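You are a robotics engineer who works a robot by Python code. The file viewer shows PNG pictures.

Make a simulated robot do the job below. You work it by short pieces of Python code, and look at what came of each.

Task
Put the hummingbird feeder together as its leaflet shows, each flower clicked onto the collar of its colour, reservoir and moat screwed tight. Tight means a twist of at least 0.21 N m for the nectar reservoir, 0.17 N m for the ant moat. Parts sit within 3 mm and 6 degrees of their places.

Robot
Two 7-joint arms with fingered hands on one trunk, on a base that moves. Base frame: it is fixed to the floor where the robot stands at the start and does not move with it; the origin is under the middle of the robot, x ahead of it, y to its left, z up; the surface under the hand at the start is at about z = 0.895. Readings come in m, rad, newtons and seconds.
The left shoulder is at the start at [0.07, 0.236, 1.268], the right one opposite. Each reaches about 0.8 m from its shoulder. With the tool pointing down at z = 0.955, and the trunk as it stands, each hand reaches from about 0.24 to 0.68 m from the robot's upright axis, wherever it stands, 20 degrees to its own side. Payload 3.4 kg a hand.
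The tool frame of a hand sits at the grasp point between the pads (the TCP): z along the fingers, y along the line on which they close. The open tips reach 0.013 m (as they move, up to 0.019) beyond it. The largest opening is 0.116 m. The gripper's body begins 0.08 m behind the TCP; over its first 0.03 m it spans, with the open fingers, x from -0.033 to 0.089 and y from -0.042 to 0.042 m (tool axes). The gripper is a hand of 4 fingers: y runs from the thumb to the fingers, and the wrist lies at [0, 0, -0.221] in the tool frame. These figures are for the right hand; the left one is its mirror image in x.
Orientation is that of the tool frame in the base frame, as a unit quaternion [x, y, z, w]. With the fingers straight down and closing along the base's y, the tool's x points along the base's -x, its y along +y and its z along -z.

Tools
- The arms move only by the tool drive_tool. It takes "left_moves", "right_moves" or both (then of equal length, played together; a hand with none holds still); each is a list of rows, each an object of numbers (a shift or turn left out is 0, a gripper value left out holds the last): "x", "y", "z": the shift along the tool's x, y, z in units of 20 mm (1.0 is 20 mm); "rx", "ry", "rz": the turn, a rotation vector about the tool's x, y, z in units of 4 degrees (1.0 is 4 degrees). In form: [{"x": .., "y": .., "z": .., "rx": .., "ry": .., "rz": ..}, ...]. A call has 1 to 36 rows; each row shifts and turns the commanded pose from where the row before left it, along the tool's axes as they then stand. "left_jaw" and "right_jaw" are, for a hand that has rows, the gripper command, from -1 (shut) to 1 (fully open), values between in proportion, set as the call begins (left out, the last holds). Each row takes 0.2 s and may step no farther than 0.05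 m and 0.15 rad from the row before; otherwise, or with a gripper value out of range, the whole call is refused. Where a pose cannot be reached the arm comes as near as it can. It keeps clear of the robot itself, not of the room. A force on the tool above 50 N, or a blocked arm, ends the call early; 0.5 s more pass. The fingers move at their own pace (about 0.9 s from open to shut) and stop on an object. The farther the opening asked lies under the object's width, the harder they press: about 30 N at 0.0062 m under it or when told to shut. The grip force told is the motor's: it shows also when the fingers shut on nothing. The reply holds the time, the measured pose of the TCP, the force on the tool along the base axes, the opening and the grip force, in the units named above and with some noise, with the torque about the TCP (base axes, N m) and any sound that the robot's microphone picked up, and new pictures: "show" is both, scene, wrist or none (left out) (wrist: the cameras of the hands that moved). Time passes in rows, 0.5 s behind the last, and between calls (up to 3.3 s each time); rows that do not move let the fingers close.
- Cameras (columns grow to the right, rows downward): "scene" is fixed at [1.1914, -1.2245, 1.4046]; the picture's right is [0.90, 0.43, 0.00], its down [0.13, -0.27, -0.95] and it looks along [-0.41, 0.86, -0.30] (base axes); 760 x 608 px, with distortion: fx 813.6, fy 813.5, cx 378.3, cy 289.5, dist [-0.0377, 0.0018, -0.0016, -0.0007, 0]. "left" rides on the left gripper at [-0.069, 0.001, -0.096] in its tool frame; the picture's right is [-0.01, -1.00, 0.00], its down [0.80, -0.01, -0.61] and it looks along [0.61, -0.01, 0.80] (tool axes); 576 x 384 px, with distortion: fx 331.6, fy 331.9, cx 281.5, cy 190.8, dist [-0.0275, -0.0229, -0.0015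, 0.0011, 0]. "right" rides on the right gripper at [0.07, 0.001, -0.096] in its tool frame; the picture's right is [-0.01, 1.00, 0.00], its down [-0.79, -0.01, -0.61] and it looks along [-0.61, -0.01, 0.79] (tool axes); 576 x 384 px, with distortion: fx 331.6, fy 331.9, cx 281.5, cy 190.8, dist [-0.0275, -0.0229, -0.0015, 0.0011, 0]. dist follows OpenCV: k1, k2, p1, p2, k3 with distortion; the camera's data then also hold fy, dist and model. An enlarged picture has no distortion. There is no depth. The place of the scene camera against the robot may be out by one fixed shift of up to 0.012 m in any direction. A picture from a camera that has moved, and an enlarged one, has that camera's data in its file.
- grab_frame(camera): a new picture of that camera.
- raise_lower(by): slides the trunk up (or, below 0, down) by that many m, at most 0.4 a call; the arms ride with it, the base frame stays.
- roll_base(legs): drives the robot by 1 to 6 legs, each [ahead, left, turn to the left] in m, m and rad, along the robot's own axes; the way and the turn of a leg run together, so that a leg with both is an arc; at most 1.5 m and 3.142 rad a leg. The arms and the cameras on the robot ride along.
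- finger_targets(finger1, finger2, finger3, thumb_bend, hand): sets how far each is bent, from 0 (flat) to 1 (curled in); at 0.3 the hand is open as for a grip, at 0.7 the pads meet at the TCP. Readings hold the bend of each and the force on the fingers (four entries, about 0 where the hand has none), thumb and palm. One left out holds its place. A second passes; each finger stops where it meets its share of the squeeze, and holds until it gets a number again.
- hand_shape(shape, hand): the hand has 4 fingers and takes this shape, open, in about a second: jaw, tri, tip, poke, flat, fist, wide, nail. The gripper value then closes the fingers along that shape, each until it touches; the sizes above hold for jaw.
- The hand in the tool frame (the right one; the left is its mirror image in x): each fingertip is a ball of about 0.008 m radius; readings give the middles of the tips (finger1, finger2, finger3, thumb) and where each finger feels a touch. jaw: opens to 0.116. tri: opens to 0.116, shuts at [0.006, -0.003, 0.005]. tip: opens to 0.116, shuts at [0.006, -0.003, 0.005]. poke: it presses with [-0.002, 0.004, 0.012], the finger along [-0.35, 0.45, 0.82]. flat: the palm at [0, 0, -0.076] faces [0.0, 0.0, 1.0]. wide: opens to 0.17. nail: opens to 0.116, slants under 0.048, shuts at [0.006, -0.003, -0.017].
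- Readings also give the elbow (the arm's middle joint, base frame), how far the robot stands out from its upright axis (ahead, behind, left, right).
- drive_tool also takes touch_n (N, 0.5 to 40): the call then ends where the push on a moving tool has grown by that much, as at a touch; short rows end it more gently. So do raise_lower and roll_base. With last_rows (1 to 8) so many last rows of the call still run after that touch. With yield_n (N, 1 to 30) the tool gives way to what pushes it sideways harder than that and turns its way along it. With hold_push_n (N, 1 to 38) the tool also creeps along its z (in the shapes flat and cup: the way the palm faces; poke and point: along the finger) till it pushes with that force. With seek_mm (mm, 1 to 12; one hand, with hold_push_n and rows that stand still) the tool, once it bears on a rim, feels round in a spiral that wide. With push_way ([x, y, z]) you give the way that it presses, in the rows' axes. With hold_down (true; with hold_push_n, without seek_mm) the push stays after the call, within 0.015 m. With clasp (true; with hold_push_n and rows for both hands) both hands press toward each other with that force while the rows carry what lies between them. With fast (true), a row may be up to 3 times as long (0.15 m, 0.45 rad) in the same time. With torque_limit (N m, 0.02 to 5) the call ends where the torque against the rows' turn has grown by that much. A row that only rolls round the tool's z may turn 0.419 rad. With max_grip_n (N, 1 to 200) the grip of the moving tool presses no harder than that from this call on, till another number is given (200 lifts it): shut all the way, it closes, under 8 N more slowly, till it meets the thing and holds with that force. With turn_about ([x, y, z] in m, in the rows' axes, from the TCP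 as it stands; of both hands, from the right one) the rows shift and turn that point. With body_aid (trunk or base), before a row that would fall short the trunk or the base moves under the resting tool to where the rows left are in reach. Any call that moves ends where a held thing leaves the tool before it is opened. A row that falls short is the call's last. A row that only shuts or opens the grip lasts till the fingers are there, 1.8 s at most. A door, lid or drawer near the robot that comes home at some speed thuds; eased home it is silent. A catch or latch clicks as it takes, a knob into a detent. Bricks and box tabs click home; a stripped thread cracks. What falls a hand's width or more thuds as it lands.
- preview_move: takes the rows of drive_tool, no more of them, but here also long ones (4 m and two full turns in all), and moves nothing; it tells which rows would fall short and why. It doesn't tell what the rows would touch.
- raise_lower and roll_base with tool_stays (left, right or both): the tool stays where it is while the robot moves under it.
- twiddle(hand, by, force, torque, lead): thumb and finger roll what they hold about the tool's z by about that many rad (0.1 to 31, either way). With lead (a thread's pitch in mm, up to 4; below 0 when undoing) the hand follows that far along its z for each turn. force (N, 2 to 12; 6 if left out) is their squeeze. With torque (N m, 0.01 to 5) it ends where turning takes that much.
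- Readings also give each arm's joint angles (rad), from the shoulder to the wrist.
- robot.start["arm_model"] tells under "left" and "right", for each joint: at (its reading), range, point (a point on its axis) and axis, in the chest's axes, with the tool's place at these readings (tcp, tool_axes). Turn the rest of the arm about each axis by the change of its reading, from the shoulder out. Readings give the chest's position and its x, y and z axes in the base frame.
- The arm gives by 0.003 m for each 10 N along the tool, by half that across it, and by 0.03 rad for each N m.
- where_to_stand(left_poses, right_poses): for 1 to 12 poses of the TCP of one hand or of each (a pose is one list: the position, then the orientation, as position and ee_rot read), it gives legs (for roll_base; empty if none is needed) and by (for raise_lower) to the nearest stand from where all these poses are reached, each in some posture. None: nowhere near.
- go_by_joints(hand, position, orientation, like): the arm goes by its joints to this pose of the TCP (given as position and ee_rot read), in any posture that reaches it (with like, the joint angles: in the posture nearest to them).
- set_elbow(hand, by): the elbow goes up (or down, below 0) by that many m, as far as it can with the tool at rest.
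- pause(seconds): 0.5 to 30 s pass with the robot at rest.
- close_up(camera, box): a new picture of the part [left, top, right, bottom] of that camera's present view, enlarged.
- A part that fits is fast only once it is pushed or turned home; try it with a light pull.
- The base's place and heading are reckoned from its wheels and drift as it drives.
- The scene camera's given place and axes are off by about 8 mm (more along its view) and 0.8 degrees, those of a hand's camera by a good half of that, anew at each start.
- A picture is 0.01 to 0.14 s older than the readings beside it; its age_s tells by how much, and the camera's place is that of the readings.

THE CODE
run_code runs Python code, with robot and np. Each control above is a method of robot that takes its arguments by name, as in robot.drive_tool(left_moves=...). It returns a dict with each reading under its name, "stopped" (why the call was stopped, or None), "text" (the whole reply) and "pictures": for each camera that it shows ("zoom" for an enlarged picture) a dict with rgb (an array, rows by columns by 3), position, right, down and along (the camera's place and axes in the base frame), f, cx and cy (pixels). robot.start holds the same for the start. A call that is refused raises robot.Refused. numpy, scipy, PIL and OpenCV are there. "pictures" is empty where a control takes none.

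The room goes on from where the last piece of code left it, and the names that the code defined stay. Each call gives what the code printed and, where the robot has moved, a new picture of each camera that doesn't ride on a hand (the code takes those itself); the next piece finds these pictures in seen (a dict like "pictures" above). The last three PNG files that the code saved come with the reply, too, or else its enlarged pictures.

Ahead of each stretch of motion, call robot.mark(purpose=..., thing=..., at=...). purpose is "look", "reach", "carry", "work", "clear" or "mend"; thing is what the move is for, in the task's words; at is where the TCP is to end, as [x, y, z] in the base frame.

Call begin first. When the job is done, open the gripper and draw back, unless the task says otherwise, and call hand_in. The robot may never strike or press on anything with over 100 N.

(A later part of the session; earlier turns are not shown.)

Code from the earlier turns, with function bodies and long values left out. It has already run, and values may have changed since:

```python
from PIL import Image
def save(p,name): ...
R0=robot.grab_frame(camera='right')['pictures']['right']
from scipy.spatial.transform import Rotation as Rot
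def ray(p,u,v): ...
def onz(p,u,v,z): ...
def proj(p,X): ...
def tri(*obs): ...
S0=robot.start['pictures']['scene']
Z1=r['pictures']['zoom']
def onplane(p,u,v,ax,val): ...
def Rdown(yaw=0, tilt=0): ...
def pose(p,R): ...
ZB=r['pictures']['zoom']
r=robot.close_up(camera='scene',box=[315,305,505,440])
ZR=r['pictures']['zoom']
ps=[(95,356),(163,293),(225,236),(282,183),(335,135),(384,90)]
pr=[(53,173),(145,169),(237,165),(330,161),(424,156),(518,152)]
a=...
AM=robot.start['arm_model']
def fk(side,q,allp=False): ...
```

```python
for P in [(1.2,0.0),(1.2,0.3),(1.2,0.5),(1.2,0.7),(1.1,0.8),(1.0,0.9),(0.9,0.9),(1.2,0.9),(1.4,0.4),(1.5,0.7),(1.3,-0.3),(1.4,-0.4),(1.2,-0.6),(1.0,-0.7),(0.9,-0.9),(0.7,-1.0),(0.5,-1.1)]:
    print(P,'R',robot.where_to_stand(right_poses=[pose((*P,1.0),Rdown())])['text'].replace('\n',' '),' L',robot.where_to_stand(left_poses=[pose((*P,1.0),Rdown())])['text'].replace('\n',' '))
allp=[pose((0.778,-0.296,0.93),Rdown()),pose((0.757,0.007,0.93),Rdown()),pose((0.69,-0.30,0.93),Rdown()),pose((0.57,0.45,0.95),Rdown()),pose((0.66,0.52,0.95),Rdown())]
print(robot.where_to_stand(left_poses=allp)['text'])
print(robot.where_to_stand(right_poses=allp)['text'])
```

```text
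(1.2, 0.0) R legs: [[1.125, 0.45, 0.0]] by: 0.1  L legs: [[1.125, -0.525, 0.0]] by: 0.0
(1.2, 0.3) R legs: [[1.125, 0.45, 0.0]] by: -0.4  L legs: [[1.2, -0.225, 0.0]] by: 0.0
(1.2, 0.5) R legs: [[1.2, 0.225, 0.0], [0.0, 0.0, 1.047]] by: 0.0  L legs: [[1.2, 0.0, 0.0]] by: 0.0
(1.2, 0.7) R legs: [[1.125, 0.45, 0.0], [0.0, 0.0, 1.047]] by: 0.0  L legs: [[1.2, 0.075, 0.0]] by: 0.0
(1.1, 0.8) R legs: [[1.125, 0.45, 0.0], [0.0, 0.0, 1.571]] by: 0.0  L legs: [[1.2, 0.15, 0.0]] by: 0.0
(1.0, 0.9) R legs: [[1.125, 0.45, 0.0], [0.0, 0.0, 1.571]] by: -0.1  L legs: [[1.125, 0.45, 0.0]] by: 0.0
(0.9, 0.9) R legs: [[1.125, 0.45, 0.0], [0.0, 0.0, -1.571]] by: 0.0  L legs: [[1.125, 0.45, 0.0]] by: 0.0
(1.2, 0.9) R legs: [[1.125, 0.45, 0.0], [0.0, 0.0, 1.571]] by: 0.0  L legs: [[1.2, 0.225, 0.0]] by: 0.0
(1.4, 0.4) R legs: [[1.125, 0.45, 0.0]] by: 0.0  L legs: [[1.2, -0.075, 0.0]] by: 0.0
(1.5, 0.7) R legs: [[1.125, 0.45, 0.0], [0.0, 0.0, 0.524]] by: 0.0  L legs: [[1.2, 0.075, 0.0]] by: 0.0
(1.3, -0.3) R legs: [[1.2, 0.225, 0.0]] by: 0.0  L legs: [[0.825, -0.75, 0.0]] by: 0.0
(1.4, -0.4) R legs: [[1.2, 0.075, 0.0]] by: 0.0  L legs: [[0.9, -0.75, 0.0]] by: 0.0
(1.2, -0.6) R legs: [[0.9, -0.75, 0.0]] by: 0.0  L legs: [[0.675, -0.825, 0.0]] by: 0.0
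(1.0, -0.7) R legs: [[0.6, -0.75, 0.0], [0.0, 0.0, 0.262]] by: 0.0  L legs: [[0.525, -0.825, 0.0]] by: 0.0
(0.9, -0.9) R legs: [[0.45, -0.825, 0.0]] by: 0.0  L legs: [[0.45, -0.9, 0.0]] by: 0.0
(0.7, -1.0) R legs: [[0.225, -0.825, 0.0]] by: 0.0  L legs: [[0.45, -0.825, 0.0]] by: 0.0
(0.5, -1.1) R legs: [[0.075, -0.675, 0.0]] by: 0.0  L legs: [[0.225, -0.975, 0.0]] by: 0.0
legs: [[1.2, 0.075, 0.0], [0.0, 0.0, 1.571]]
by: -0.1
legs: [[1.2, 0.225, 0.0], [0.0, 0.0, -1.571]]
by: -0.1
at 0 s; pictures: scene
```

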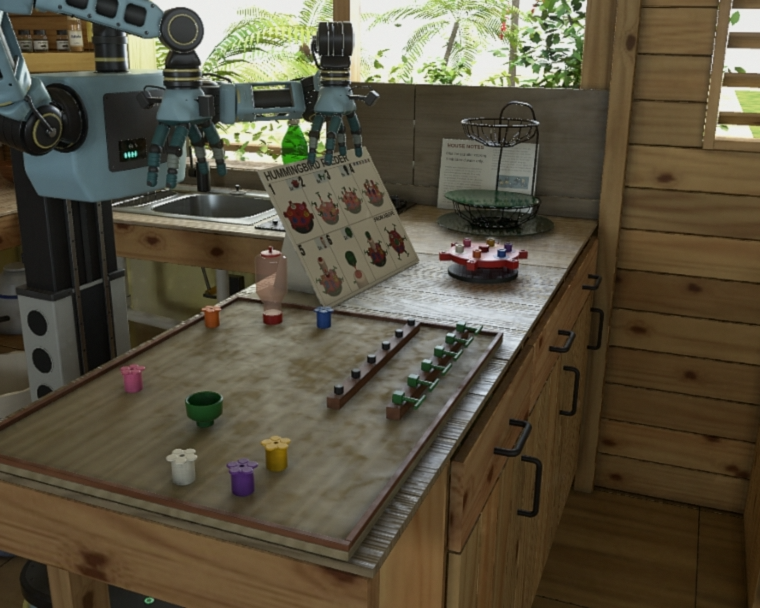

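```python
def leg_to(cur,goal):
    x,y,h=cur; X,Y,H=goal; th=H-h
    d=Rot.from_euler('z',-h).apply([X-x,Y-y,0])[:2]
    if abs(th)<1e-6: V=np.eye(2)
    else: V=np.array([[np.sin(th)/th,-(1-np.cos(th))/th],[(1-np.cos(th))/th,np.sin(th)/th]])
    a,l=np.linalg.solve(V,d); return [float(a),float(l),float(th)]
D=np.pi/180
way=[tuple(robot.start['robot x, y, heading']),(-0.03,-0.68,0),(0.33,-1.04,90*D),(0.92,-1.0,90*D),(1.25,-0.60,145*D)]
legs=[leg_to(a,b) for a,b in zip(way[:-1],way[1:])]; print(legs)
robot.mark(purpose='reach',thing='perches',at=[0.78,-0.53,1.18])
r=robot.roll_base(legs=legs); print(r['text']); ST=r
L1=robot.grab_frame(camera='left')['pictures']['left']; save(L1,'a.png')
R1=robot.grab_frame(camera='right')['pictures']['right']; save(R1,'b.png')
```

```text
[[-0.02637532944999575, -0.6831405876749231, 0.003], [4.256939364859889e-17, -0.5654866776461628, 1.5707963267948966], [0.04000000000000017, -0.5900000000000001, 0.0], [0.2104134632452314, -0.49624794433194247, 0.9599310885968815]]
time: 13.5
left_position: [0.7762, -0.4915, 1.1825]
left_ee_rot: [0.957, -0.29, 0.001, 0.001]
left_contact_force: [0.2, 0.0, 0.2]
left_wrist_torque: [-0.03, 0.01, 0.0]
left_grip_width: 0.1158
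left_gripper_force: 0.0
left_shape: jaw
left_bend: [0.3, 0.3, 0.3, 0.3]
left_finger forces: [0.1, 0.1, 0.1, 0.1, 0.0, 0.1]
left_fingertips: [[-0.0187, 0.0661, 0.0052], [0.0191, 0.0661, 0.0045], [0.0185, -0.0658, 0.0057], [-0.0197, -0.0659, 0.0057]]
left_joint angles: [1.517, 0.887, -1.072, 1.92, -1.44, 2.011, -0.517]
left_elbow: [0.7896, -0.769, 1.2737]
right_position: [1.0441, -0.195, 1.195]
right_ee_rot: [0.957, -0.29, 0.0, 0.003]
right_contact_force: [-0.1, -0.1, 0.2]
right_wrist_torque: [-0.01, 0.02, 0.03]
right_grip_width: 0.1157
right_gripper_force: 0.1
right_shape: jaw
right_bend: [0.3, 0.3, 0.3, 0.3]
right_finger forces: [0.0, 0.0, 0.1, 0.0, 0.0, 0.0]
right_fingertips: [[0.0189, 0.0656, 0.0045], [-0.0182, 0.0664, 0.0048], [-0.019, -0.0661, 0.0051], [0.0188, -0.066, 0.0048]]
right_joint angles: [-0.236, 2.491, 0.599, 2.119, -0.702, 1.283, 2.388]
right_elbow: [1.3401, -0.1509, 1.4863]
trunk travel left (down, up): [-0.775, 0.165]
robot x, y, heading: [1.2463, -0.5572, 2.555]
stands out: [0.523, 0.263, 0.503, 0.466]
chest position: [1.243, -0.5513, 1.2683]
chest axes: [[-0.8318, 0.555, -0.0036], [-0.555, -0.8318, 0.0022], [-0.0017, 0.0038, 1.0]]
cut short: leg 2, 4
at 14 s; pictures: scene, a.png, b.png
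```

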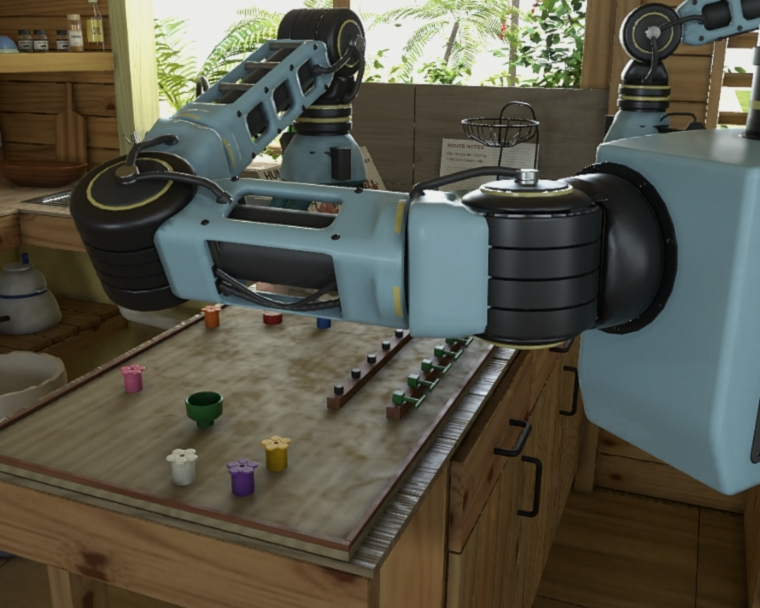

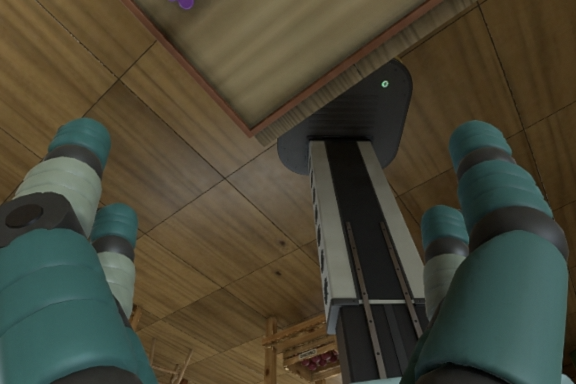

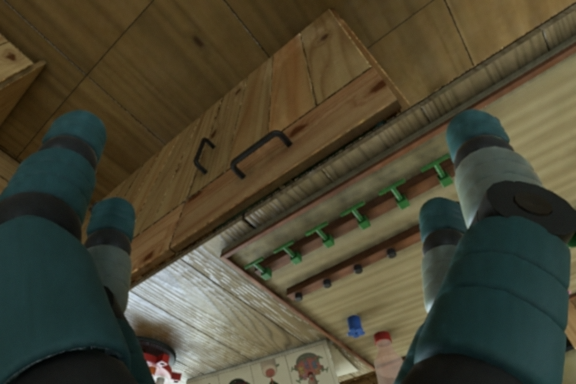

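```python
print(ST['stopped'],[k for k in ST.keys() if k not in robot.start])
r=robot.close_up(camera='right',box=[200,140,470,320]); Z2=r['pictures']['zoom']; save(Z2,'a.png')
r=robot.close_up(camera='right',box=[0,0,240,160]); Z3=r['pictures']['zoom']; a=Z3['rgb'].astype(float)/255; Image.fromarray((a**0.6*255).astype(np.uint8)).save('b.png')
r=robot.close_up(camera='left',box=[230,30,455,180]); Z4=r['pictures']['zoom']; a=Z4['rgb'].astype(float)/255; Image.fromarray((a**0.6*255).astype(np.uint8)).save('c.png')
for s in [(447,183),(402,204),(363,223),(328,243),(297,260),(267,276)]: print('perch',onz(R1,*s,0.939))
for s in [(391,254),(358,269),(328,284),(299,297)]: print('ins',onz(R1,*s,0.934))
print('cab corner floor',onz(R1,330,10,0.0),onz(R1,330,10,0.1),'top',onz(R1,403,108,0.87))
print('cupboard',[onz(R1,45,62,z) for z in (0,0.1,0.4,0.8)])
print('tray corner',onz(L1,250,135,0.905), 'from scene', onz(S0,350,545,0.905))
```

```text
None ['cut short']
perch [ 0.7649 -0.2719  0.939 ]
perch [ 0.765  -0.2084  0.939 ]
perch [ 0.7634 -0.1479  0.939 ]
perch [ 0.7561 -0.0857  0.939 ]
perch [ 0.7503 -0.0259  0.939 ]
perch [0.745 0.037 0.939]
ins [ 0.6716 -0.1542  0.934 ]
ins [ 0.6686 -0.0942  0.934 ]
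ins [ 0.6622 -0.0335  0.934 ]
ins [0.659  0.0282 0.934 ]
cab corner floor [ 0.8446 -0.2692  0.    ] [ 0.8645 -0.2665  0.1   ] top [ 0.8582 -0.2688  0.87  ]
cupboard [array([1.3199, 0.7186, 0.    ]), array([1.303 , 0.6449, 0.1   ]), array([1.2523, 0.4238, 0.4   ]), array([1.1846, 0.129 , 0.8   ])]
tray corner [ 0.8607 -0.5953  0.905 ] from scene [ 0.8562 -0.5958  0.905 ]
at 14 s; pictures: a.png, b.png, c.png
```

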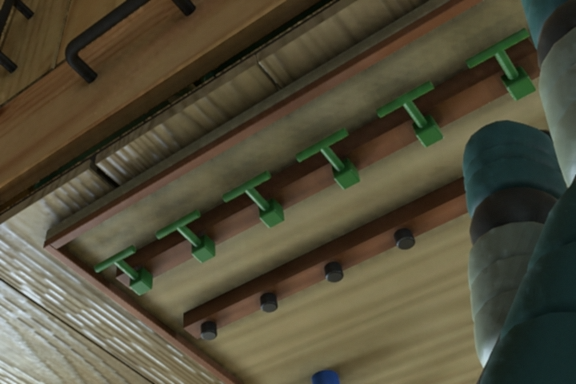

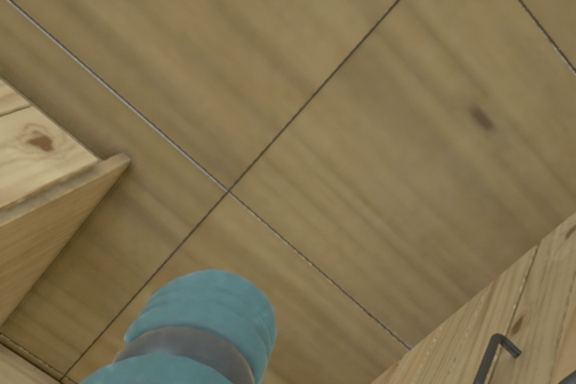

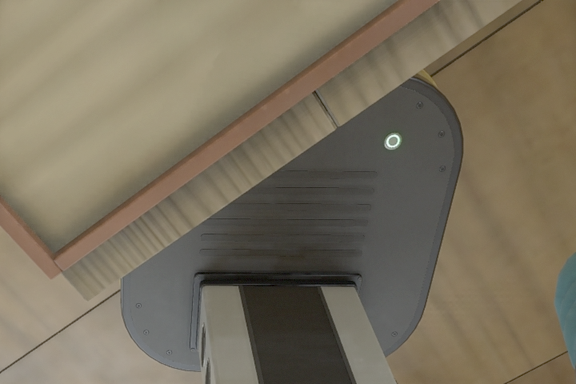

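```python
def torel(P,st): return Rot.from_euler('z',-st[2]).apply(np.asarray(P,float)-[st[0],st[1],0])
def toworld(P,st): return Rot.from_euler('z',st[2]).apply(np.asarray(P,float))+[st[0],st[1],0]
st=ST['robot x, y, heading']
for z in (0.2,0.3):
    print(z,[torel(onz(Z4,*s,z),st)[:2].round(3).tolist() for s in [(415,76),(450,100),(463,150),(440,240),(415,330),(390,353),(195,371),(145,360),(121,315),(121,278)]])
from scipy.optimize import least_squares
def ik(side,P,R,q0,w=0.02,qref=None):
    rg=np.array(AM[side]['range']); qref=q0 if qref is None else qref
    def f(q):
        p,r=fk(side,q)
        return np.r_[(p-P)*10,Rot.from_matrix(r@R.T).as_rotvec()*2,w*(q-qref)]
    s=least_squares(f,np.clip(q0,rg[:,0]+1e-3,rg[:,1]-1e-3),bounds=(rg[:,0],rg[:,1]))
    return s.x,np.linalg.norm(s.fun[:6])
A=(1.15,0.27,140*D); ZC=1.268
q0=np.array(ST['right_joint angles']); rg=np.array(AM['right']['range'])
F=np.array([0.655,0.43,0.95])
def armw(side,q,st,zc=ZC):
    P,RR,pts,ax=fk(side,q,True); Rz=Rot.from_euler('z',st[2]).as_matrix()
    return toworld(P+[0,0,zc],st),Rz@RR,np.array([toworld(p+[0,0,zc],st) for p in pts])
def cost(q):
    P,RR,pts=armw('right',q,A)
    cam=P+RR@[0.07,0,-0.096]; al=RR@[-0.61,0,0.79]
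    d=F-cam; dn=d/np.linalg.norm(d)
    res=[*(3*(dn-al)), 6*(np.linalg.norm((P-F)[:2])-0.30), 10*(P[2]-1.10)]
    for p in (pts[3],(pts[3]+pts[5])/2,pts[5]):
        dd=np.hypot(max(1.30-p[0],0),max(0.70-p[1],0)); res.append(20*max(0,0.21-dd))
    az=np.arctan2(*(P-F)[[1,0]]); res.append(2*(az-50*D))
    res+=list(3*np.maximum(0,np.abs(q-rg.mean(1))-(rg[:,1]-rg[:,0])/2+0.3))
    return np.r_[res,0.1*(q-q0)]
for qi in (q0,[0.3,0.5,-0.5,2,0,1,1.5],[0.8,0.6,0.8,1.8,1,1.5,1],[0.8,0.6,-0.8,1.8,-1,1.5,1]):
    s=least_squares(cost,np.array(qi,float),bounds=(rg[:,0],rg[:,1])); P,RR,pts=armw('right',s.x,A)
    print(round(s.cost,3),s.x,'tcp',P,'z',RR[:,2],'elbow',pts[3],'wrist',pts[5])
```

```text
0.2 [[0.199, -0.146], [0.17, -0.197], [0.106, -0.229], [-0.022, -0.228], [-0.171, -0.225], [-0.212, -0.195], [-0.248, 0.104], [-0.228, 0.183], [-0.147, 0.22], [-0.085, 0.22]]
0.3 [[0.227, -0.113], [0.201, -0.159], [0.143, -0.188], [0.026, -0.188], [-0.108, -0.185], [-0.146, -0.158], [-0.179, 0.114], [-0.161, 0.185], [-0.088, 0.219], [-0.031, 0.219]]
3.349 [ 0.5589  2.5656  0.6074  2.5133 -0.3765  1.0942  1.1526] tcp [1.041  0.5433 1.2593] z [-0.3445  0.2225 -0.9121] elbow [1.4194 0.5291 1.4824] wrist [1.1172 0.494  1.4613]
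0.27 [ 0.2448 -0.0685  0.1692  1.4965 -1.4373  1.7724  2.7556] tcp [0.843  0.5968 1.0742] z [-0.5705 -0.7965  0.2003] elbow [1.1693 0.544  1.0102] wrist [0.9693 0.7732 1.0299]
0.099 [ 0.2246 -0.0757  0.0418  2.2237 -2.5145  1.7124 -0.5325] tcp [0.8395 0.665  1.0969] z [-0.8117 -0.1255 -0.5704] elbow [1.1695 0.5365 1.0089] wrist [1.0192 0.6928 1.2232]
0.103 [ 1.6902  0.3553 -1.9498  0.8582 -0.4766  1.7205  1.0931] tcp [0.8279 0.653  1.0989] z [ 0.0915 -0.7425 -0.6636] elbow [1.0926 0.7182 1.2898] wrist [0.8077 0.8174 1.2458]
at 14 s; pictures: none, as the robot has not moved
```

```python
from PIL import ImageDraw
def overlay(p,pts,name,labels=None,gamma=1.0,scale=1,col=(255,0,0),rad=3):
    a=(np.asarray(p['rgb']).astype(float)/255)**gamma
    im=Image.fromarray((a*255).astype(np.uint8))
    if scale!=1: im=im.resize((int(im.width*scale),int(im.height*scale)),Image.LANCZOS)
    d=ImageDraw.Draw(im)
    for i,X in enumerate(pts):
        if (np.asarray(X)-p['position'])@p['along']<0.02: continue
        u,v=(proj(p,X)+0.5)*scale-0.5; d.ellipse([u-rad,v-rad,u+rad,v+rad],outline=col)
        if labels: d.text((u+4,v),labels[i],fill=(255,255,0))
    im.save(name)
g=[(x,y,0) for x in (1.3,1.5,1.7) for y in (-0.4,-0.2,0,0.2,0.4,0.6)]
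overlay(L1,g,'a.png',[f'{x},{y}' for x,y,_ in g],0.6,1.4); overlay(R1,g,'b.png',[f'{x},{y}' for x,y,_ in g],0.6,1.4)
def cost2(q):
    return np.r_[cost(q),1.0*(q[1]-0.12)]
s=least_squares(cost2,np.array([0.2448,0.1,0.1692,1.4965,-1.4373,1.6,2.6]),bounds=(rg[:,0],rg[:,1])); qR=s.x
P,RR,pts=armw('right',qR,A); print(qR,'tcp',P,'axes',RR.T,'elbow',pts[3],'wrist',pts[5])
for t in np.linspace(0,1,7):
    P,RR,pts=armw('right',q0+(qR-q0)*t,st); print(round(t,2),'tcp',P,'elbow',pts[3],'wrist',pts[5])
```

```text
[ 0.2722 -0.059   0.1534  1.4664 -1.4368  1.7752  2.7542] tcp [0.8383 0.5971 1.0749] axes [[ 0.5505 -0.1865  0.8137]
 [-0.6221  0.5584  0.5488]
 [-0.5568 -0.8083  0.1914]] elbow [1.1652 0.5502 1.0129] wrist [0.9615 0.7761 1.0325]
0.0 tcp [ 1.0488 -0.2031  1.1977] elbow [ 1.3428 -0.1541  1.4839] wrist [ 1.0491 -0.2037  1.4191]
0.17 tcp [ 1.0503 -0.1296  1.2353] elbow [ 1.4126 -0.1032  1.4055] wrist [ 1.1105 -0.0934  1.4453]
0.33 tcp [ 1.0672 -0.0662  1.2245] elbow [ 1.4486 -0.0814  1.298 ] wrist [1.1758 0.0036 1.4044]
0.5 tcp [ 1.0695 -0.0376  1.1708] elbow [ 1.4415 -0.091   1.1835] wrist [1.2106 0.0653 1.3069]
0.67 tcp [ 1.0373 -0.0611  1.1027] elbow [ 1.3932 -0.1305  1.0858] wrist [1.1912 0.0755 1.1844]
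0.83 tcp [ 0.9723 -0.1411  1.0599] elbow [ 1.3161 -0.1952  1.0249] wrist [1.1149 0.0272 1.0797]
1.0 tcp [ 0.9001 -0.2668  1.0749] elbow [ 1.2302 -0.2771  1.0129] wrist [ 1.0026 -0.0752  1.0325]
at 14 s; pictures: a.png, b.png
```

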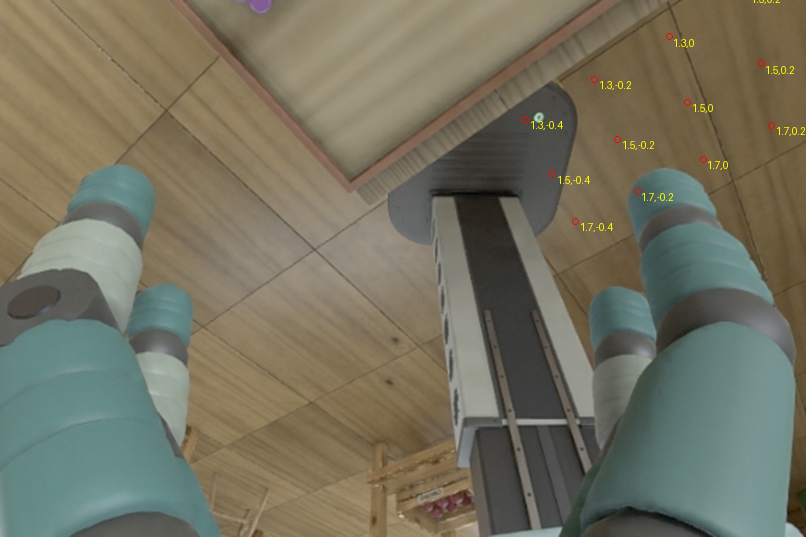

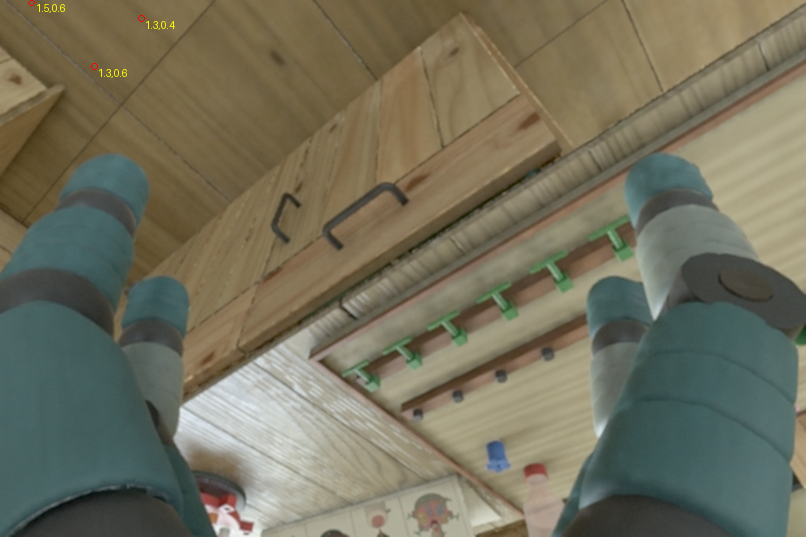

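```python
def cost3(q):
    P,RR,pts=armw('right',q,A)
    cam=P+RR@[0.07,0,-0.096]; al=RR@[-0.61,0,0.79]
    d=F-cam; dn=d/np.linalg.norm(d)
    res=[*(3*(dn-al)), 15*(np.linalg.norm((P-F)[:2])-0.31), 15*(P[2]-1.11),3*(q[1]-0.10)]
    az=np.arctan2(*(P-F)[[1,0]]); res.append(1*(az-50*D))
    res+=list(3*np.maximum(0,np.abs(q-rg.mean(1))-(rg[:,1]-rg[:,0])/2+0.3))
    return np.r_[res,0.1*(q-q0)]
s=least_squares(cost3,qR,bounds=(rg[:,0],rg[:,1])); qR=s.x
P,RR,pts=armw('right',qR,A); print(qR,'tcp',P,'z',RR[:,2],'elbow',pts[3],'wrist',pts[5])
assert np.hypot(max(1.30-pts[3][0],0),max(0.70-pts[3][1],0))>0.13 and pts[5][0]<1.15
P,RR,pts=armw('right',qR,st)
robot.mark(purpose='reach',thing='perches',at=[float(x) for x in P])
r=robot.go_by_joints(hand='right',position=[float(x) for x in P],orientation=[float(x) for x in Rot.from_matrix(RR).as_quat()],like=[float(x) for x in qR]); print(r['text']); ST=r
```

```text
[ 0.056   0.1399  0.1524  1.8805 -1.2929  1.739   2.7338] tcp [0.9205 0.586  1.102 ] z [-0.5625 -0.8244  0.0634] elbow [1.244  0.5549 1.0001] wrist [1.045  0.7685 1.088 ]
time: 16.0
left_position: [0.7768, -0.4918, 1.1805]
left_ee_rot: [0.957, -0.29, 0.001, 0.0]
left_contact_force: [-0.8, -0.1, -0.9]
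left_wrist_torque: [-0.01, 0.01, 0.01]
left_grip_width: 0.1158
left_gripper_force: 0.0
left_shape: jaw
left_bend: [0.3, 0.3, 0.3, 0.3]
left_finger forces: [0.1, 0.0, 0.0, 0.0, 0.0, 0.0]
left_fingertips: [[-0.0187, 0.0661, 0.0052], [0.0191, 0.0661, 0.0045], [0.0185, -0.0658, 0.0057], [-0.0197, -0.0659, 0.0057]]
left_joint angles: [1.517, 0.883, -1.072, 1.915, -1.442, 2.012, -0.518]
left_elbow: [0.7864, -0.7691, 1.2688]
right_position: [0.9819, -0.2678, 1.1018]
right_ee_rot: [0.554, -0.398, 0.1, 0.724]
right_contact_force: [-0.8, 0.1, -0.5]
right_wrist_torque: [-0.05, 0.03, -0.02]
right_grip_width: 0.1157
right_gripper_force: 0.1
right_shape: jaw
right_bend: [0.3, 0.3, 0.3, 0.3]
right_finger forces: [0.0, 0.0, 0.0, 0.0, 0.0, 0.0]
right_fingertips: [[0.0189, 0.0656, 0.0045], [-0.0182, 0.0664, 0.0048], [-0.019, -0.0661, 0.0051], [0.0188, -0.066, 0.0048]]
right_joint angles: [0.443, 1.115, -0.827, 1.901, -0.326, 1.047, 2.1]
right_elbow: [1.3865, -0.0852, 1.151]
trunk travel left (down, up): [-0.775, 0.165]
robot x, y, heading: [1.2463, -0.5572, 2.555]
stands out: [0.522, 0.263, 0.505, 0.547]
chest position: [1.2438, -0.5547, 1.2673]
chest axes: [[-0.8319, 0.555, -0.0023], [-0.555, -0.8319, 0.0003], [-0.0017, 0.0016, 1.0]]
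at 16 s; pictures: scene
```

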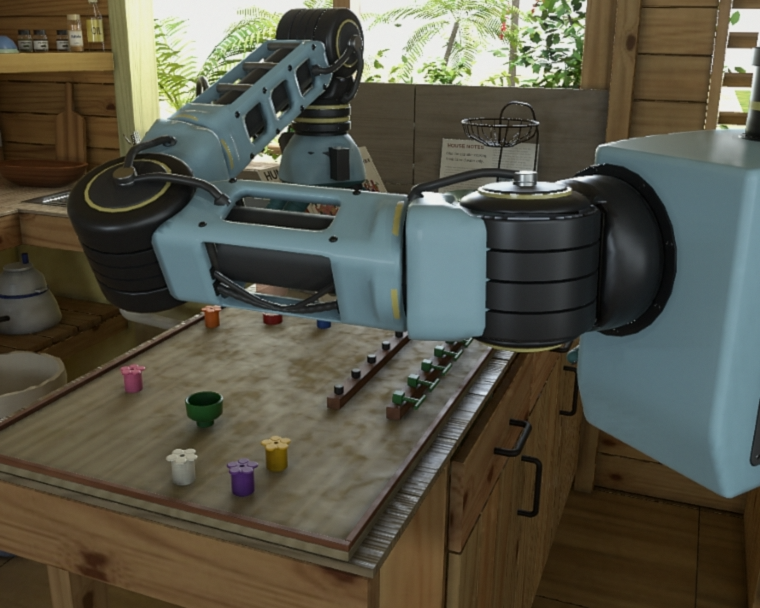

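```python
r=robot.set_elbow(hand='right',by=-0.15); ST=r
for k in ['stopped','right_position','right_joint angles','right_elbow','stands out','chest position']: print(k,r[k])
print(r['text'].split('\n')[-3:])
print(toworld(torel(r['right_elbow'],st),A))
```

```text
stopped None
right_position [0.9819, -0.2676, 1.1014]
right_joint angles [0.026, 0.239, 0.093, 1.899, -1.215, 1.649, 2.705]
right_elbow [1.3221, -0.2461, 1.006]
stands out [0.522, 0.263, 0.506, 0.361]
chest position [1.2424, -0.5567, 1.2692]
['stands out: [0.522, 0.263, 0.506, 0.361]', 'chest position: [1.2424, -0.5567, 1.2692]', 'chest axes: [[-0.8318, 0.5551, -0.0023], [-0.5551, -0.8318, -0.0002], [-0.002, 0.0011, 1.0]]']
[1.26   0.5707 1.006 ]
at 18 s; pictures: scene
```

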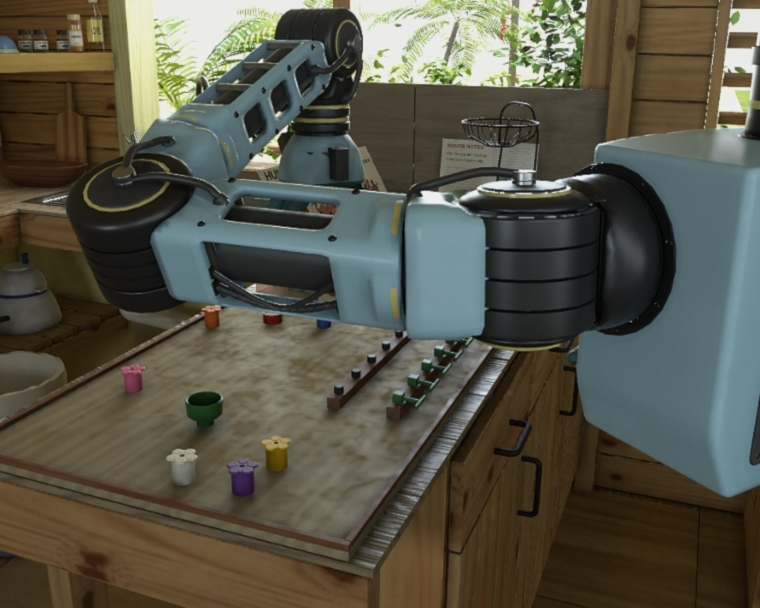

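```python
def mkrows(P0,R0,poses):
    rows=[];P=np.array(P0,float);R=R0
    for P1,R1 in poses:
        d=R.inv().apply(np.asarray(P1,float)-P)/0.02; w=(R.inv()*R1).as_rotvec()/(4*D)
        rows.append(dict(x=float(d[0]),y=float(d[1]),z=float(d[2]),rx=float(w[0]),ry=float(w[1]),rz=float(w[2])))
        P=np.asarray(P1,float);R=R1
    return rows
def prev(Aq,seq,side='left',show=True):
    # seq: (x,y,z,yaw_world_deg) at stand Aq, previewed from the present stand
    st=ST['robot x, y, heading']; poses=[]
    P0=np.array(ST[side+'_position']);R0=Rot.from_quat(ST[side+'_ee_rot'])
    for x,y,z,yaw in seq:
        poses.append((toworld(torel([x,y,z],Aq),st),Rdown(yaw+(st[2]-Aq[2])/D)))
    r=robot.preview_move(**{side+'_moves':mkrows(P0,R0,poses)})
    return r
for Aq in [(1.15,0.28,140*D),(1.15,0.32,155*D)]:
    for seq in ([(0.75,0.03,1.0,184),(0.75,0.03,0.93,184),(0.75,0.03,1.03,184),(0.73,0.47,1.03,212),(0.73,0.47,0.96,212)],
                [(0.75,0.03,1.0,184),(0.77,-0.28,0.93,184),(0.77,-0.28,1.03,184),(0.57,0.47,1.03,332),(0.57,0.47,0.96,332)],
                [(0.75,0.03,1.0,184),(0.68,-0.28,0.93,184),(0.68,-0.28,1.03,184),(0.65,0.34,1.03,92),(0.65,0.34,0.96,92)]):
        r=prev(Aq,seq); print(round(Aq[2]/D),r['text'])
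print(r.keys())
```

```text
140 left hand would fall short: row 1, 2, 3, 4 (row 1: joint 4 at its end (1 is at the shoulder); short by 0.197 m and 0.367 rad; another posture of the arm reaches the last pose; with body_aid the robot looks for a place from which the rows are in reach)
left fingertips at the last pose, as now bent (base frame): [[0.834, -0.48, 0.957], [0.863, -0.457, 0.957], [0.781, -0.353, 0.957], [0.752, -0.377, 0.957]]
140 left hand would fall short: row 1, 2, 3, 4 (row 1: joint 4 at its end (1 is at the shoulder); short by 0.197 m and 0.367 rad; another posture of the arm reaches the last pose; with body_aid the robot looks for a place from which the rows are in reach)
left fingertips at the last pose, as now bent (base frame): [[0.69, -0.38, 0.957], [0.655, -0.366, 0.957], [0.607, -0.489, 0.957], [0.642, -0.503, 0.957]]
140 left hand would fall short: row 1, 2 (row 1: joint 4 at its end (1 is at the shoulder); short by 0.197 m and 0.367 rad; another posture of the arm reaches the last pose; with body_aid the robot looks for a place from which the rows are in reach)
left fingertips at the last pose, as now bent (base frame): [[0.674, -0.546, 0.957], [0.68, -0.583, 0.957], [0.811, -0.564, 0.957], [0.805, -0.526, 0.957]]
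155 every row is in reach
left fingertips at the last pose, as now bent (base frame): [[0.862, -0.416, 0.957], [0.897, -0.401, 0.957], [0.844, -0.279, 0.957], [0.809, -0.294, 0.957]]
155 every row is in reach
left fingertips at the last pose, as now bent (base frame): [[0.75, -0.282, 0.957], [0.719, -0.259, 0.957], [0.64, -0.365, 0.957], [0.671, -0.388, 0.957]]
155 every row is in reach
left fingertips at the last pose, as now bent (base frame): [[0.691, -0.438, 0.957], [0.687, -0.475, 0.957], [0.818, -0.491, 0.957], [0.822, -0.453, 0.957]]
dict_keys(['stopped', 'text', 'every row is in reach', 'left fingertips at the last pose, as now bent (base frame)', 'pictures'])
at 18 s; pictures: scene
```

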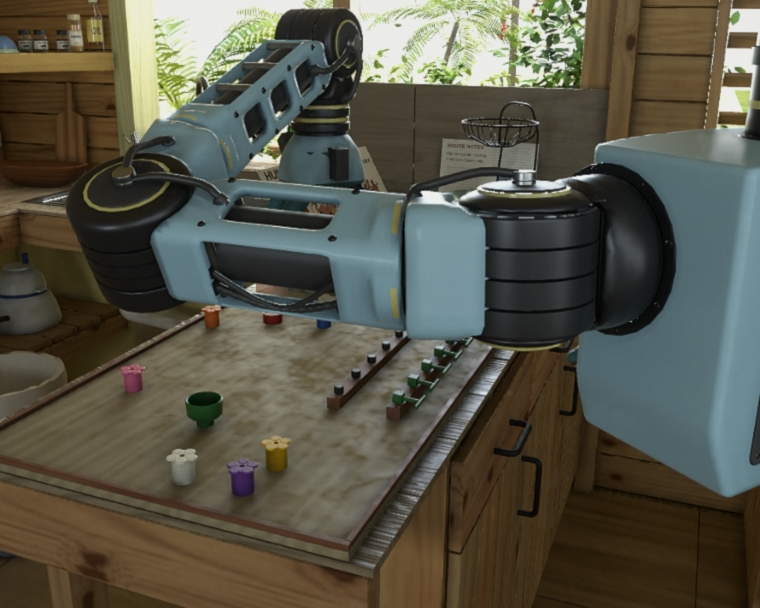

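```python
A=(1.16,0.32,150*D)
ok=True
for seq in ([(0.745,0.035,1.03,184),(0.745,0.035,0.93,184),(0.745,0.035,1.03,184),(0.69,0.2,1.03,200),(0.73,0.49,1.03,212),(0.73,0.49,0.96,212)],
            [(0.745,0.035,1.03,184),(0.77,-0.28,0.93,184),(0.77,-0.28,1.03,184),(0.69,0.1,1.03,260),(0.56,0.49,1.03,332),(0.56,0.49,0.96,332)],
            [(0.745,0.035,1.03,184),(0.68,-0.29,0.93,184),(0.68,-0.29,1.03,184),(0.65,0.34,1.03,92),(0.65,0.34,0.96,92)]):
    t=prev(A,seq)['text'].split('\n')[0]; print(t); ok&=t.startswith('every')
if ok:
    robot.mark(purpose='reach',thing='perches',at=[0.69,0.35,1.18])
    r=robot.roll_base(legs=[leg_to(st,A)]); print(r['text']); ST=r
    L2=robot.grab_frame(camera='left')['pictures']['left']; save(L2,'a.png')
    R2=robot.grab_frame(camera='right')['pictures']['right']; save(R2,'b.png')
```

```text
every row is in reach
every row is in reach
every row is in reach
time: 22.8
left_position: [0.6912, 0.3414, 1.1815]
left_ee_rot: [0.966, -0.257, 0.002, 0.0]
left_contact_force: [-0.1, -0.5, 0.1]
left_wrist_torque: [-0.03, 0.0, 0.01]
left_grip_width: 0.1158
left_gripper_force: 0.0
left_shape: jaw
left_bend: [0.3, 0.3, 0.3, 0.3]
left_finger forces: [0.0, 0.0, 0.0, 0.0, 0.1, 0.0]
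left_fingertips: [[-0.0187, 0.0661, 0.0052], [0.0191, 0.0661, 0.0045], [0.0185, -0.0658, 0.0057], [-0.0197, -0.0659, 0.0057]]
left_joint angles: [1.515, 0.883, -1.073, 1.915, -1.443, 2.009, -0.518]
left_elbow: [0.7214, 0.0663, 1.2721]
right_position: [0.8821, 0.5805, 1.1024]
right_ee_rot: [0.567, -0.38, 0.125, 0.72]
right_contact_force: [-0.4, 0.8, -0.1]
right_wrist_torque: [-0.02, 0.01, -0.02]
right_grip_width: 0.1157
right_gripper_force: 0.0
right_shape: jaw
right_bend: [0.3, 0.3, 0.3, 0.3]
right_finger forces: [0.1, 0.0, 0.1, 0.2, 0.0, 0.0]
right_fingertips: [[0.0189, 0.0656, 0.0045], [-0.0182, 0.0664, 0.0048], [-0.019, -0.0661, 0.0051], [0.0188, -0.066, 0.0048]]
right_joint angles: [0.028, 0.241, 0.091, 1.897, -1.213, 1.649, 2.704]
right_elbow: [1.2256, 0.6275, 1.0059]
trunk travel left (down, up): [-0.775, 0.165]
robot x, y, heading: [1.1703, 0.3071, 2.619]
stands out: [0.522, 0.263, 0.505, 0.361]
chest position: [1.1627, 0.3119, 1.27]
chest axes: [[-0.8677, 0.4971, -0.0025], [-0.4971, -0.8677, 0.0002], [-0.0021, 0.0014, 1.0]]
at 23 s; pictures: scene, a.png, b.png
```

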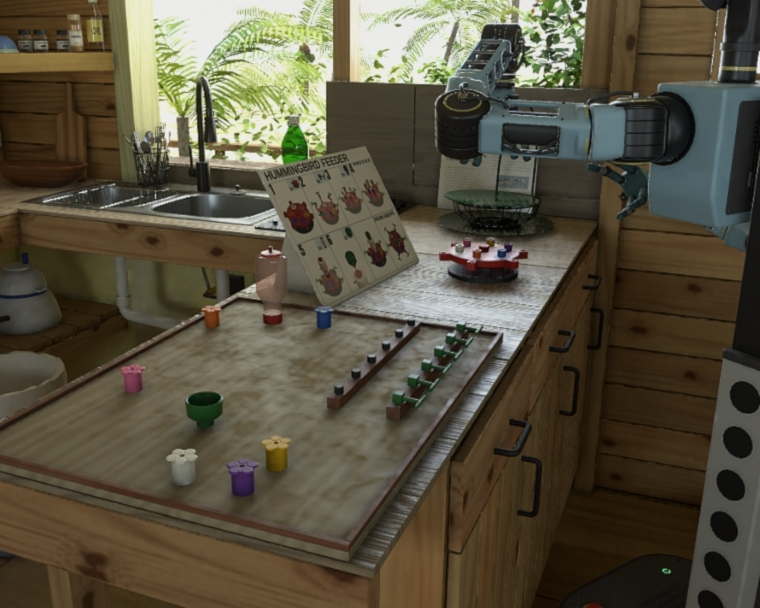

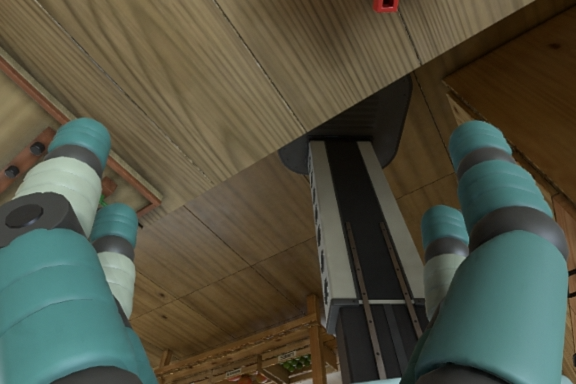

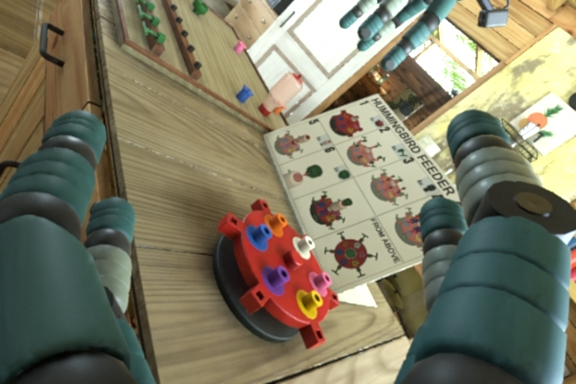

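```python
st=ST['robot x, y, heading']
def zoom(cam,box,name=None,gamma=1.0,scale=1):
    p=robot.close_up(camera=cam,box=[float(b) for b in box])['pictures']['zoom']
    if name:
        a=(np.asarray(p['rgb']).astype(float)/255)**gamma
        im=Image.fromarray((a*255).astype(np.uint8))
        if scale!=1: im=im.resize((int(im.width*scale),int(im.height*scale)),Image.LANCZOS)
        im.save(name)
    return p
ZF=zoom('right',[170,195,400,350],'a.png',1,2)
print({k:v for k,v in ZF.items() if k!='rgb'},ZF['rgb'].shape)
p=zoom('right',[255,90,445,300]); Image.fromarray(p['rgb']).rotate(68,expand=True,resample=Image.BICUBIC).resize((1200,1200)).save('b.png')
ZB=zoom('scene',[433,226,533,292],'c.png',0.8,1.5)
print('cupboard',onz(L2,445,80,0))
```

```text
{'position': array([0.9691, 0.6496, 1.1443]), 'right': array([-0.6159,  0.3262,  0.7171]), 'down': array([-0.2922,  0.7508, -0.5924]), 'along': array([-0.7317, -0.5745, -0.367 ]), 'f': 808.9, 'cx': 279.7, 'cy': -10.3, 'age_s': 0.036} (384, 576, 3)
cupboard [1.3252 0.7152 0.    ]
at 23 s; pictures: a.png, b.png, c.png
```

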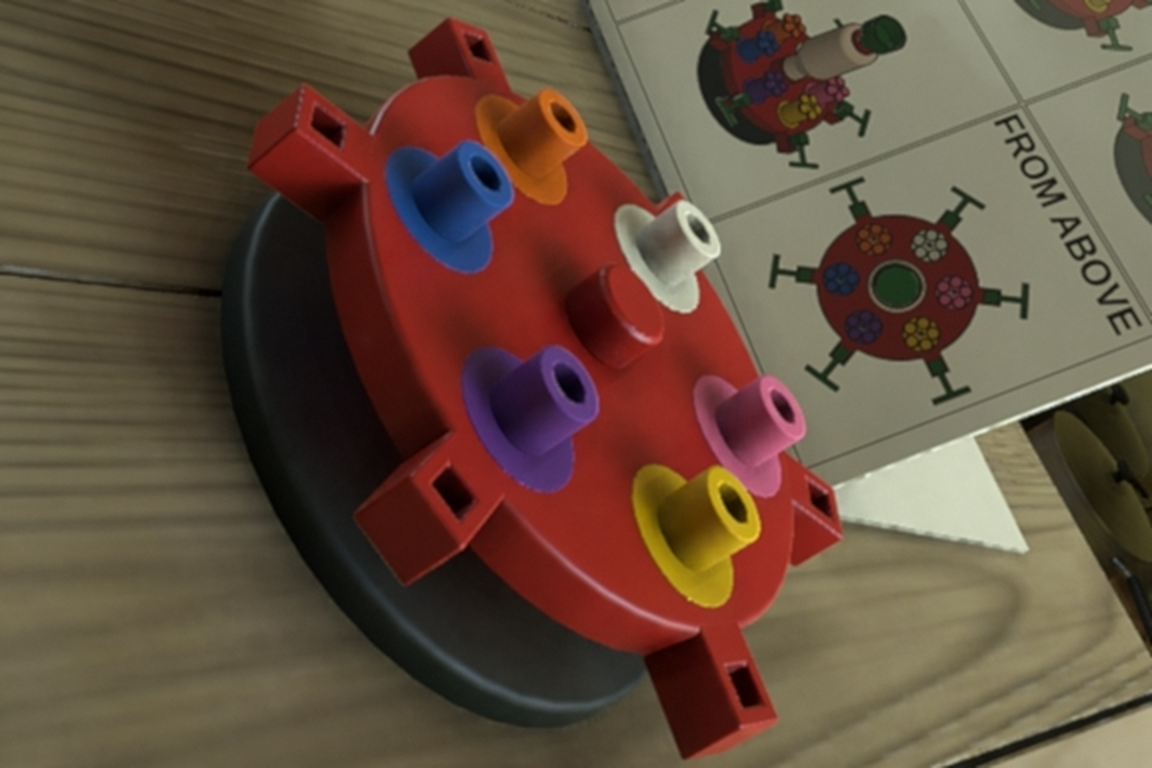

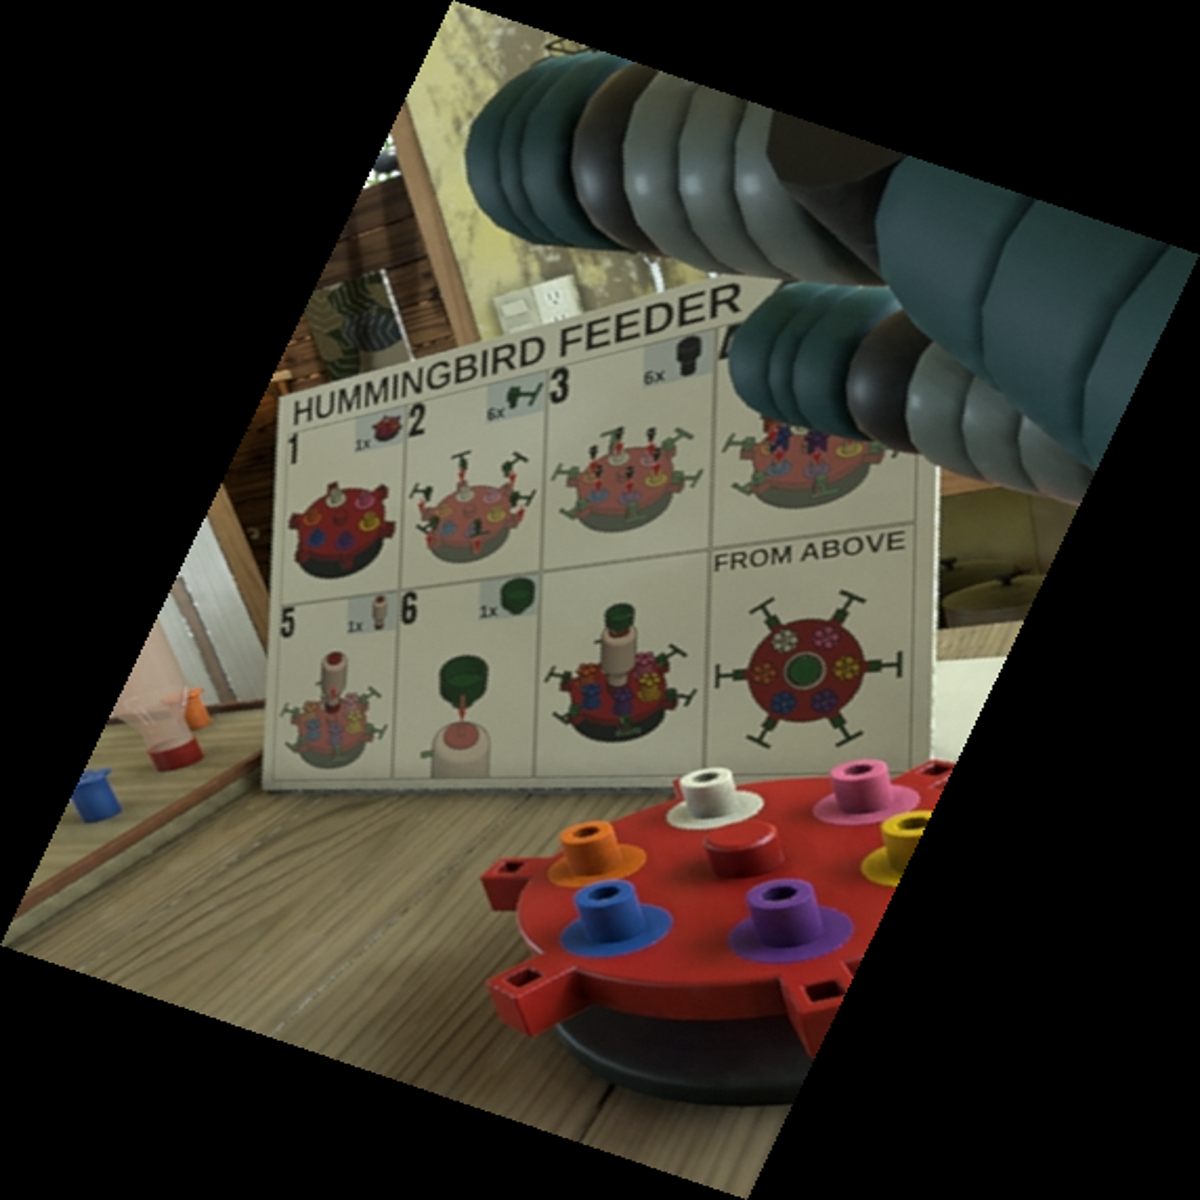

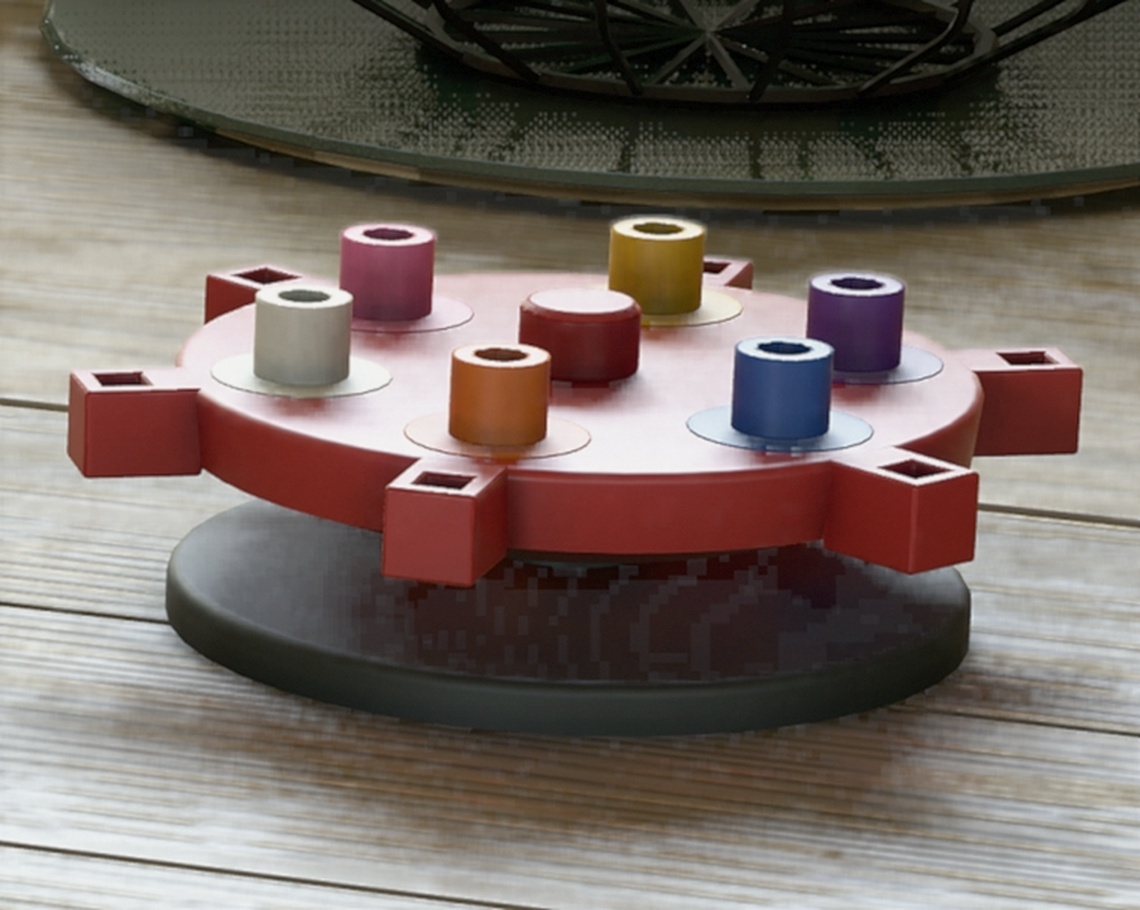

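```python
def us(uv,s): return (np.asarray(uv,float)+0.5)/s-0.5
KIDX=dict(purple=0,yellow=1,pink=2,white=3,orange=4,blue=5)
oF_c=dict(orange=(564,118),blue=(487,173),white=(699,231),purple=(570,382),pink=(783,408),yellow=(735,505))
oF_s=dict(orange=(477,47),blue=(328,127),purple=(453,492),yellow=(744,685),pink=(818,495))
oB_c=dict(pink=(388,233),yellow=(657,229),purple=(856,283),blue=(783,347),orange=(501,354),white=(304,296))
oB_s=dict(pink=(264,275),white=(119,379),orange=(444,480),blue=(916,469),purple=(1027,358))
def ring(c,r,phi,k,dz=0): a=phi+k*60*D; return np.array([c[0]+r*np.cos(a),c[1]+r*np.sin(a),c[2]+dz])
def fres(x):
    c=x[:3];phi=x[3];rc,hc,rs=x[4:7]; c2=x[7:10]; phi2=x[10]; out=[]
    for n,uv in oF_c.items(): out+=list(proj(ZF,ring(c,rc,phi,KIDX[n],hc))-us(uv,2))
    for n,uv in oF_s.items(): out+=list(proj(ZF,ring(c,rs,phi,KIDX[n]))-us(uv,2))
    for n,uv in oB_c.items(): out+=list(proj(ZB,ring(c2,rc,phi2,KIDX[n],hc))-us(uv,1.5))
    for n,uv in oB_s.items(): out+=list(proj(ZB,ring(c2,rs,phi2,KIDX[n]))-us(uv,1.5))
    out+=list((c-c2)/0.02)+[(c[2]-0.94)/0.01]
    return np.array(out)
s=least_squares(fres,[0.65,0.44,0.94,32*D,0.053,0.017,0.092,0.65,0.44,0.94,32*D]); x=s.x
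print(x, x[3]/D, x[10]/D, np.abs(s.fun).max(), s.fun.std())
robot.mark(purpose='reach',thing='perches',at=[0.76,0.03,0.93])
r=robot.hand_shape(shape='tip',hand='left'); ST=r
for k in r: 
    if k.startswith('left'): print(k,r[k])
save(robot.grab_frame(camera='left')['pictures']['left'],'a.png')
p=zoom('right',[320,0,520,100],'b.png',1,1.5)
```

```text
[0.6308 0.48   0.9439 0.5762 0.0559 0.0162 0.0922 0.6336 0.4805 0.9331 0.5699] 33.014570130713494 32.65092966006171 2.783661573092161 1.010474898797067
left_position [0.6933, 0.3408, 1.1816]
left_ee_rot [0.966, -0.257, 0.002, 0.0]
left_contact_force [-0.3, -0.4, 0.2]
left_wrist_torque [0.0, 0.02, 0.02]
left_grip_width 0.1158
left_gripper_force 0.0
left_shape tip
left_bend [0.3, 0.3, 0.3, 0.3]
left_finger forces [0.0, 0.0, 0.0, 0.0, 0.0, 0.1]
left_fingertips [[-0.0187, 0.0661, 0.0052], [0.0191, 0.0661, 0.0045], [0.0185, -0.0658, 0.0057], [-0.0197, -0.0659, 0.0057]]
left_joint angles [1.515, 0.883, -1.073, 1.916, -1.443, 2.011, -0.518]
left_elbow [0.7214, 0.0663, 1.2721]
at 24 s; pictures: scene, a.png, b.png
```

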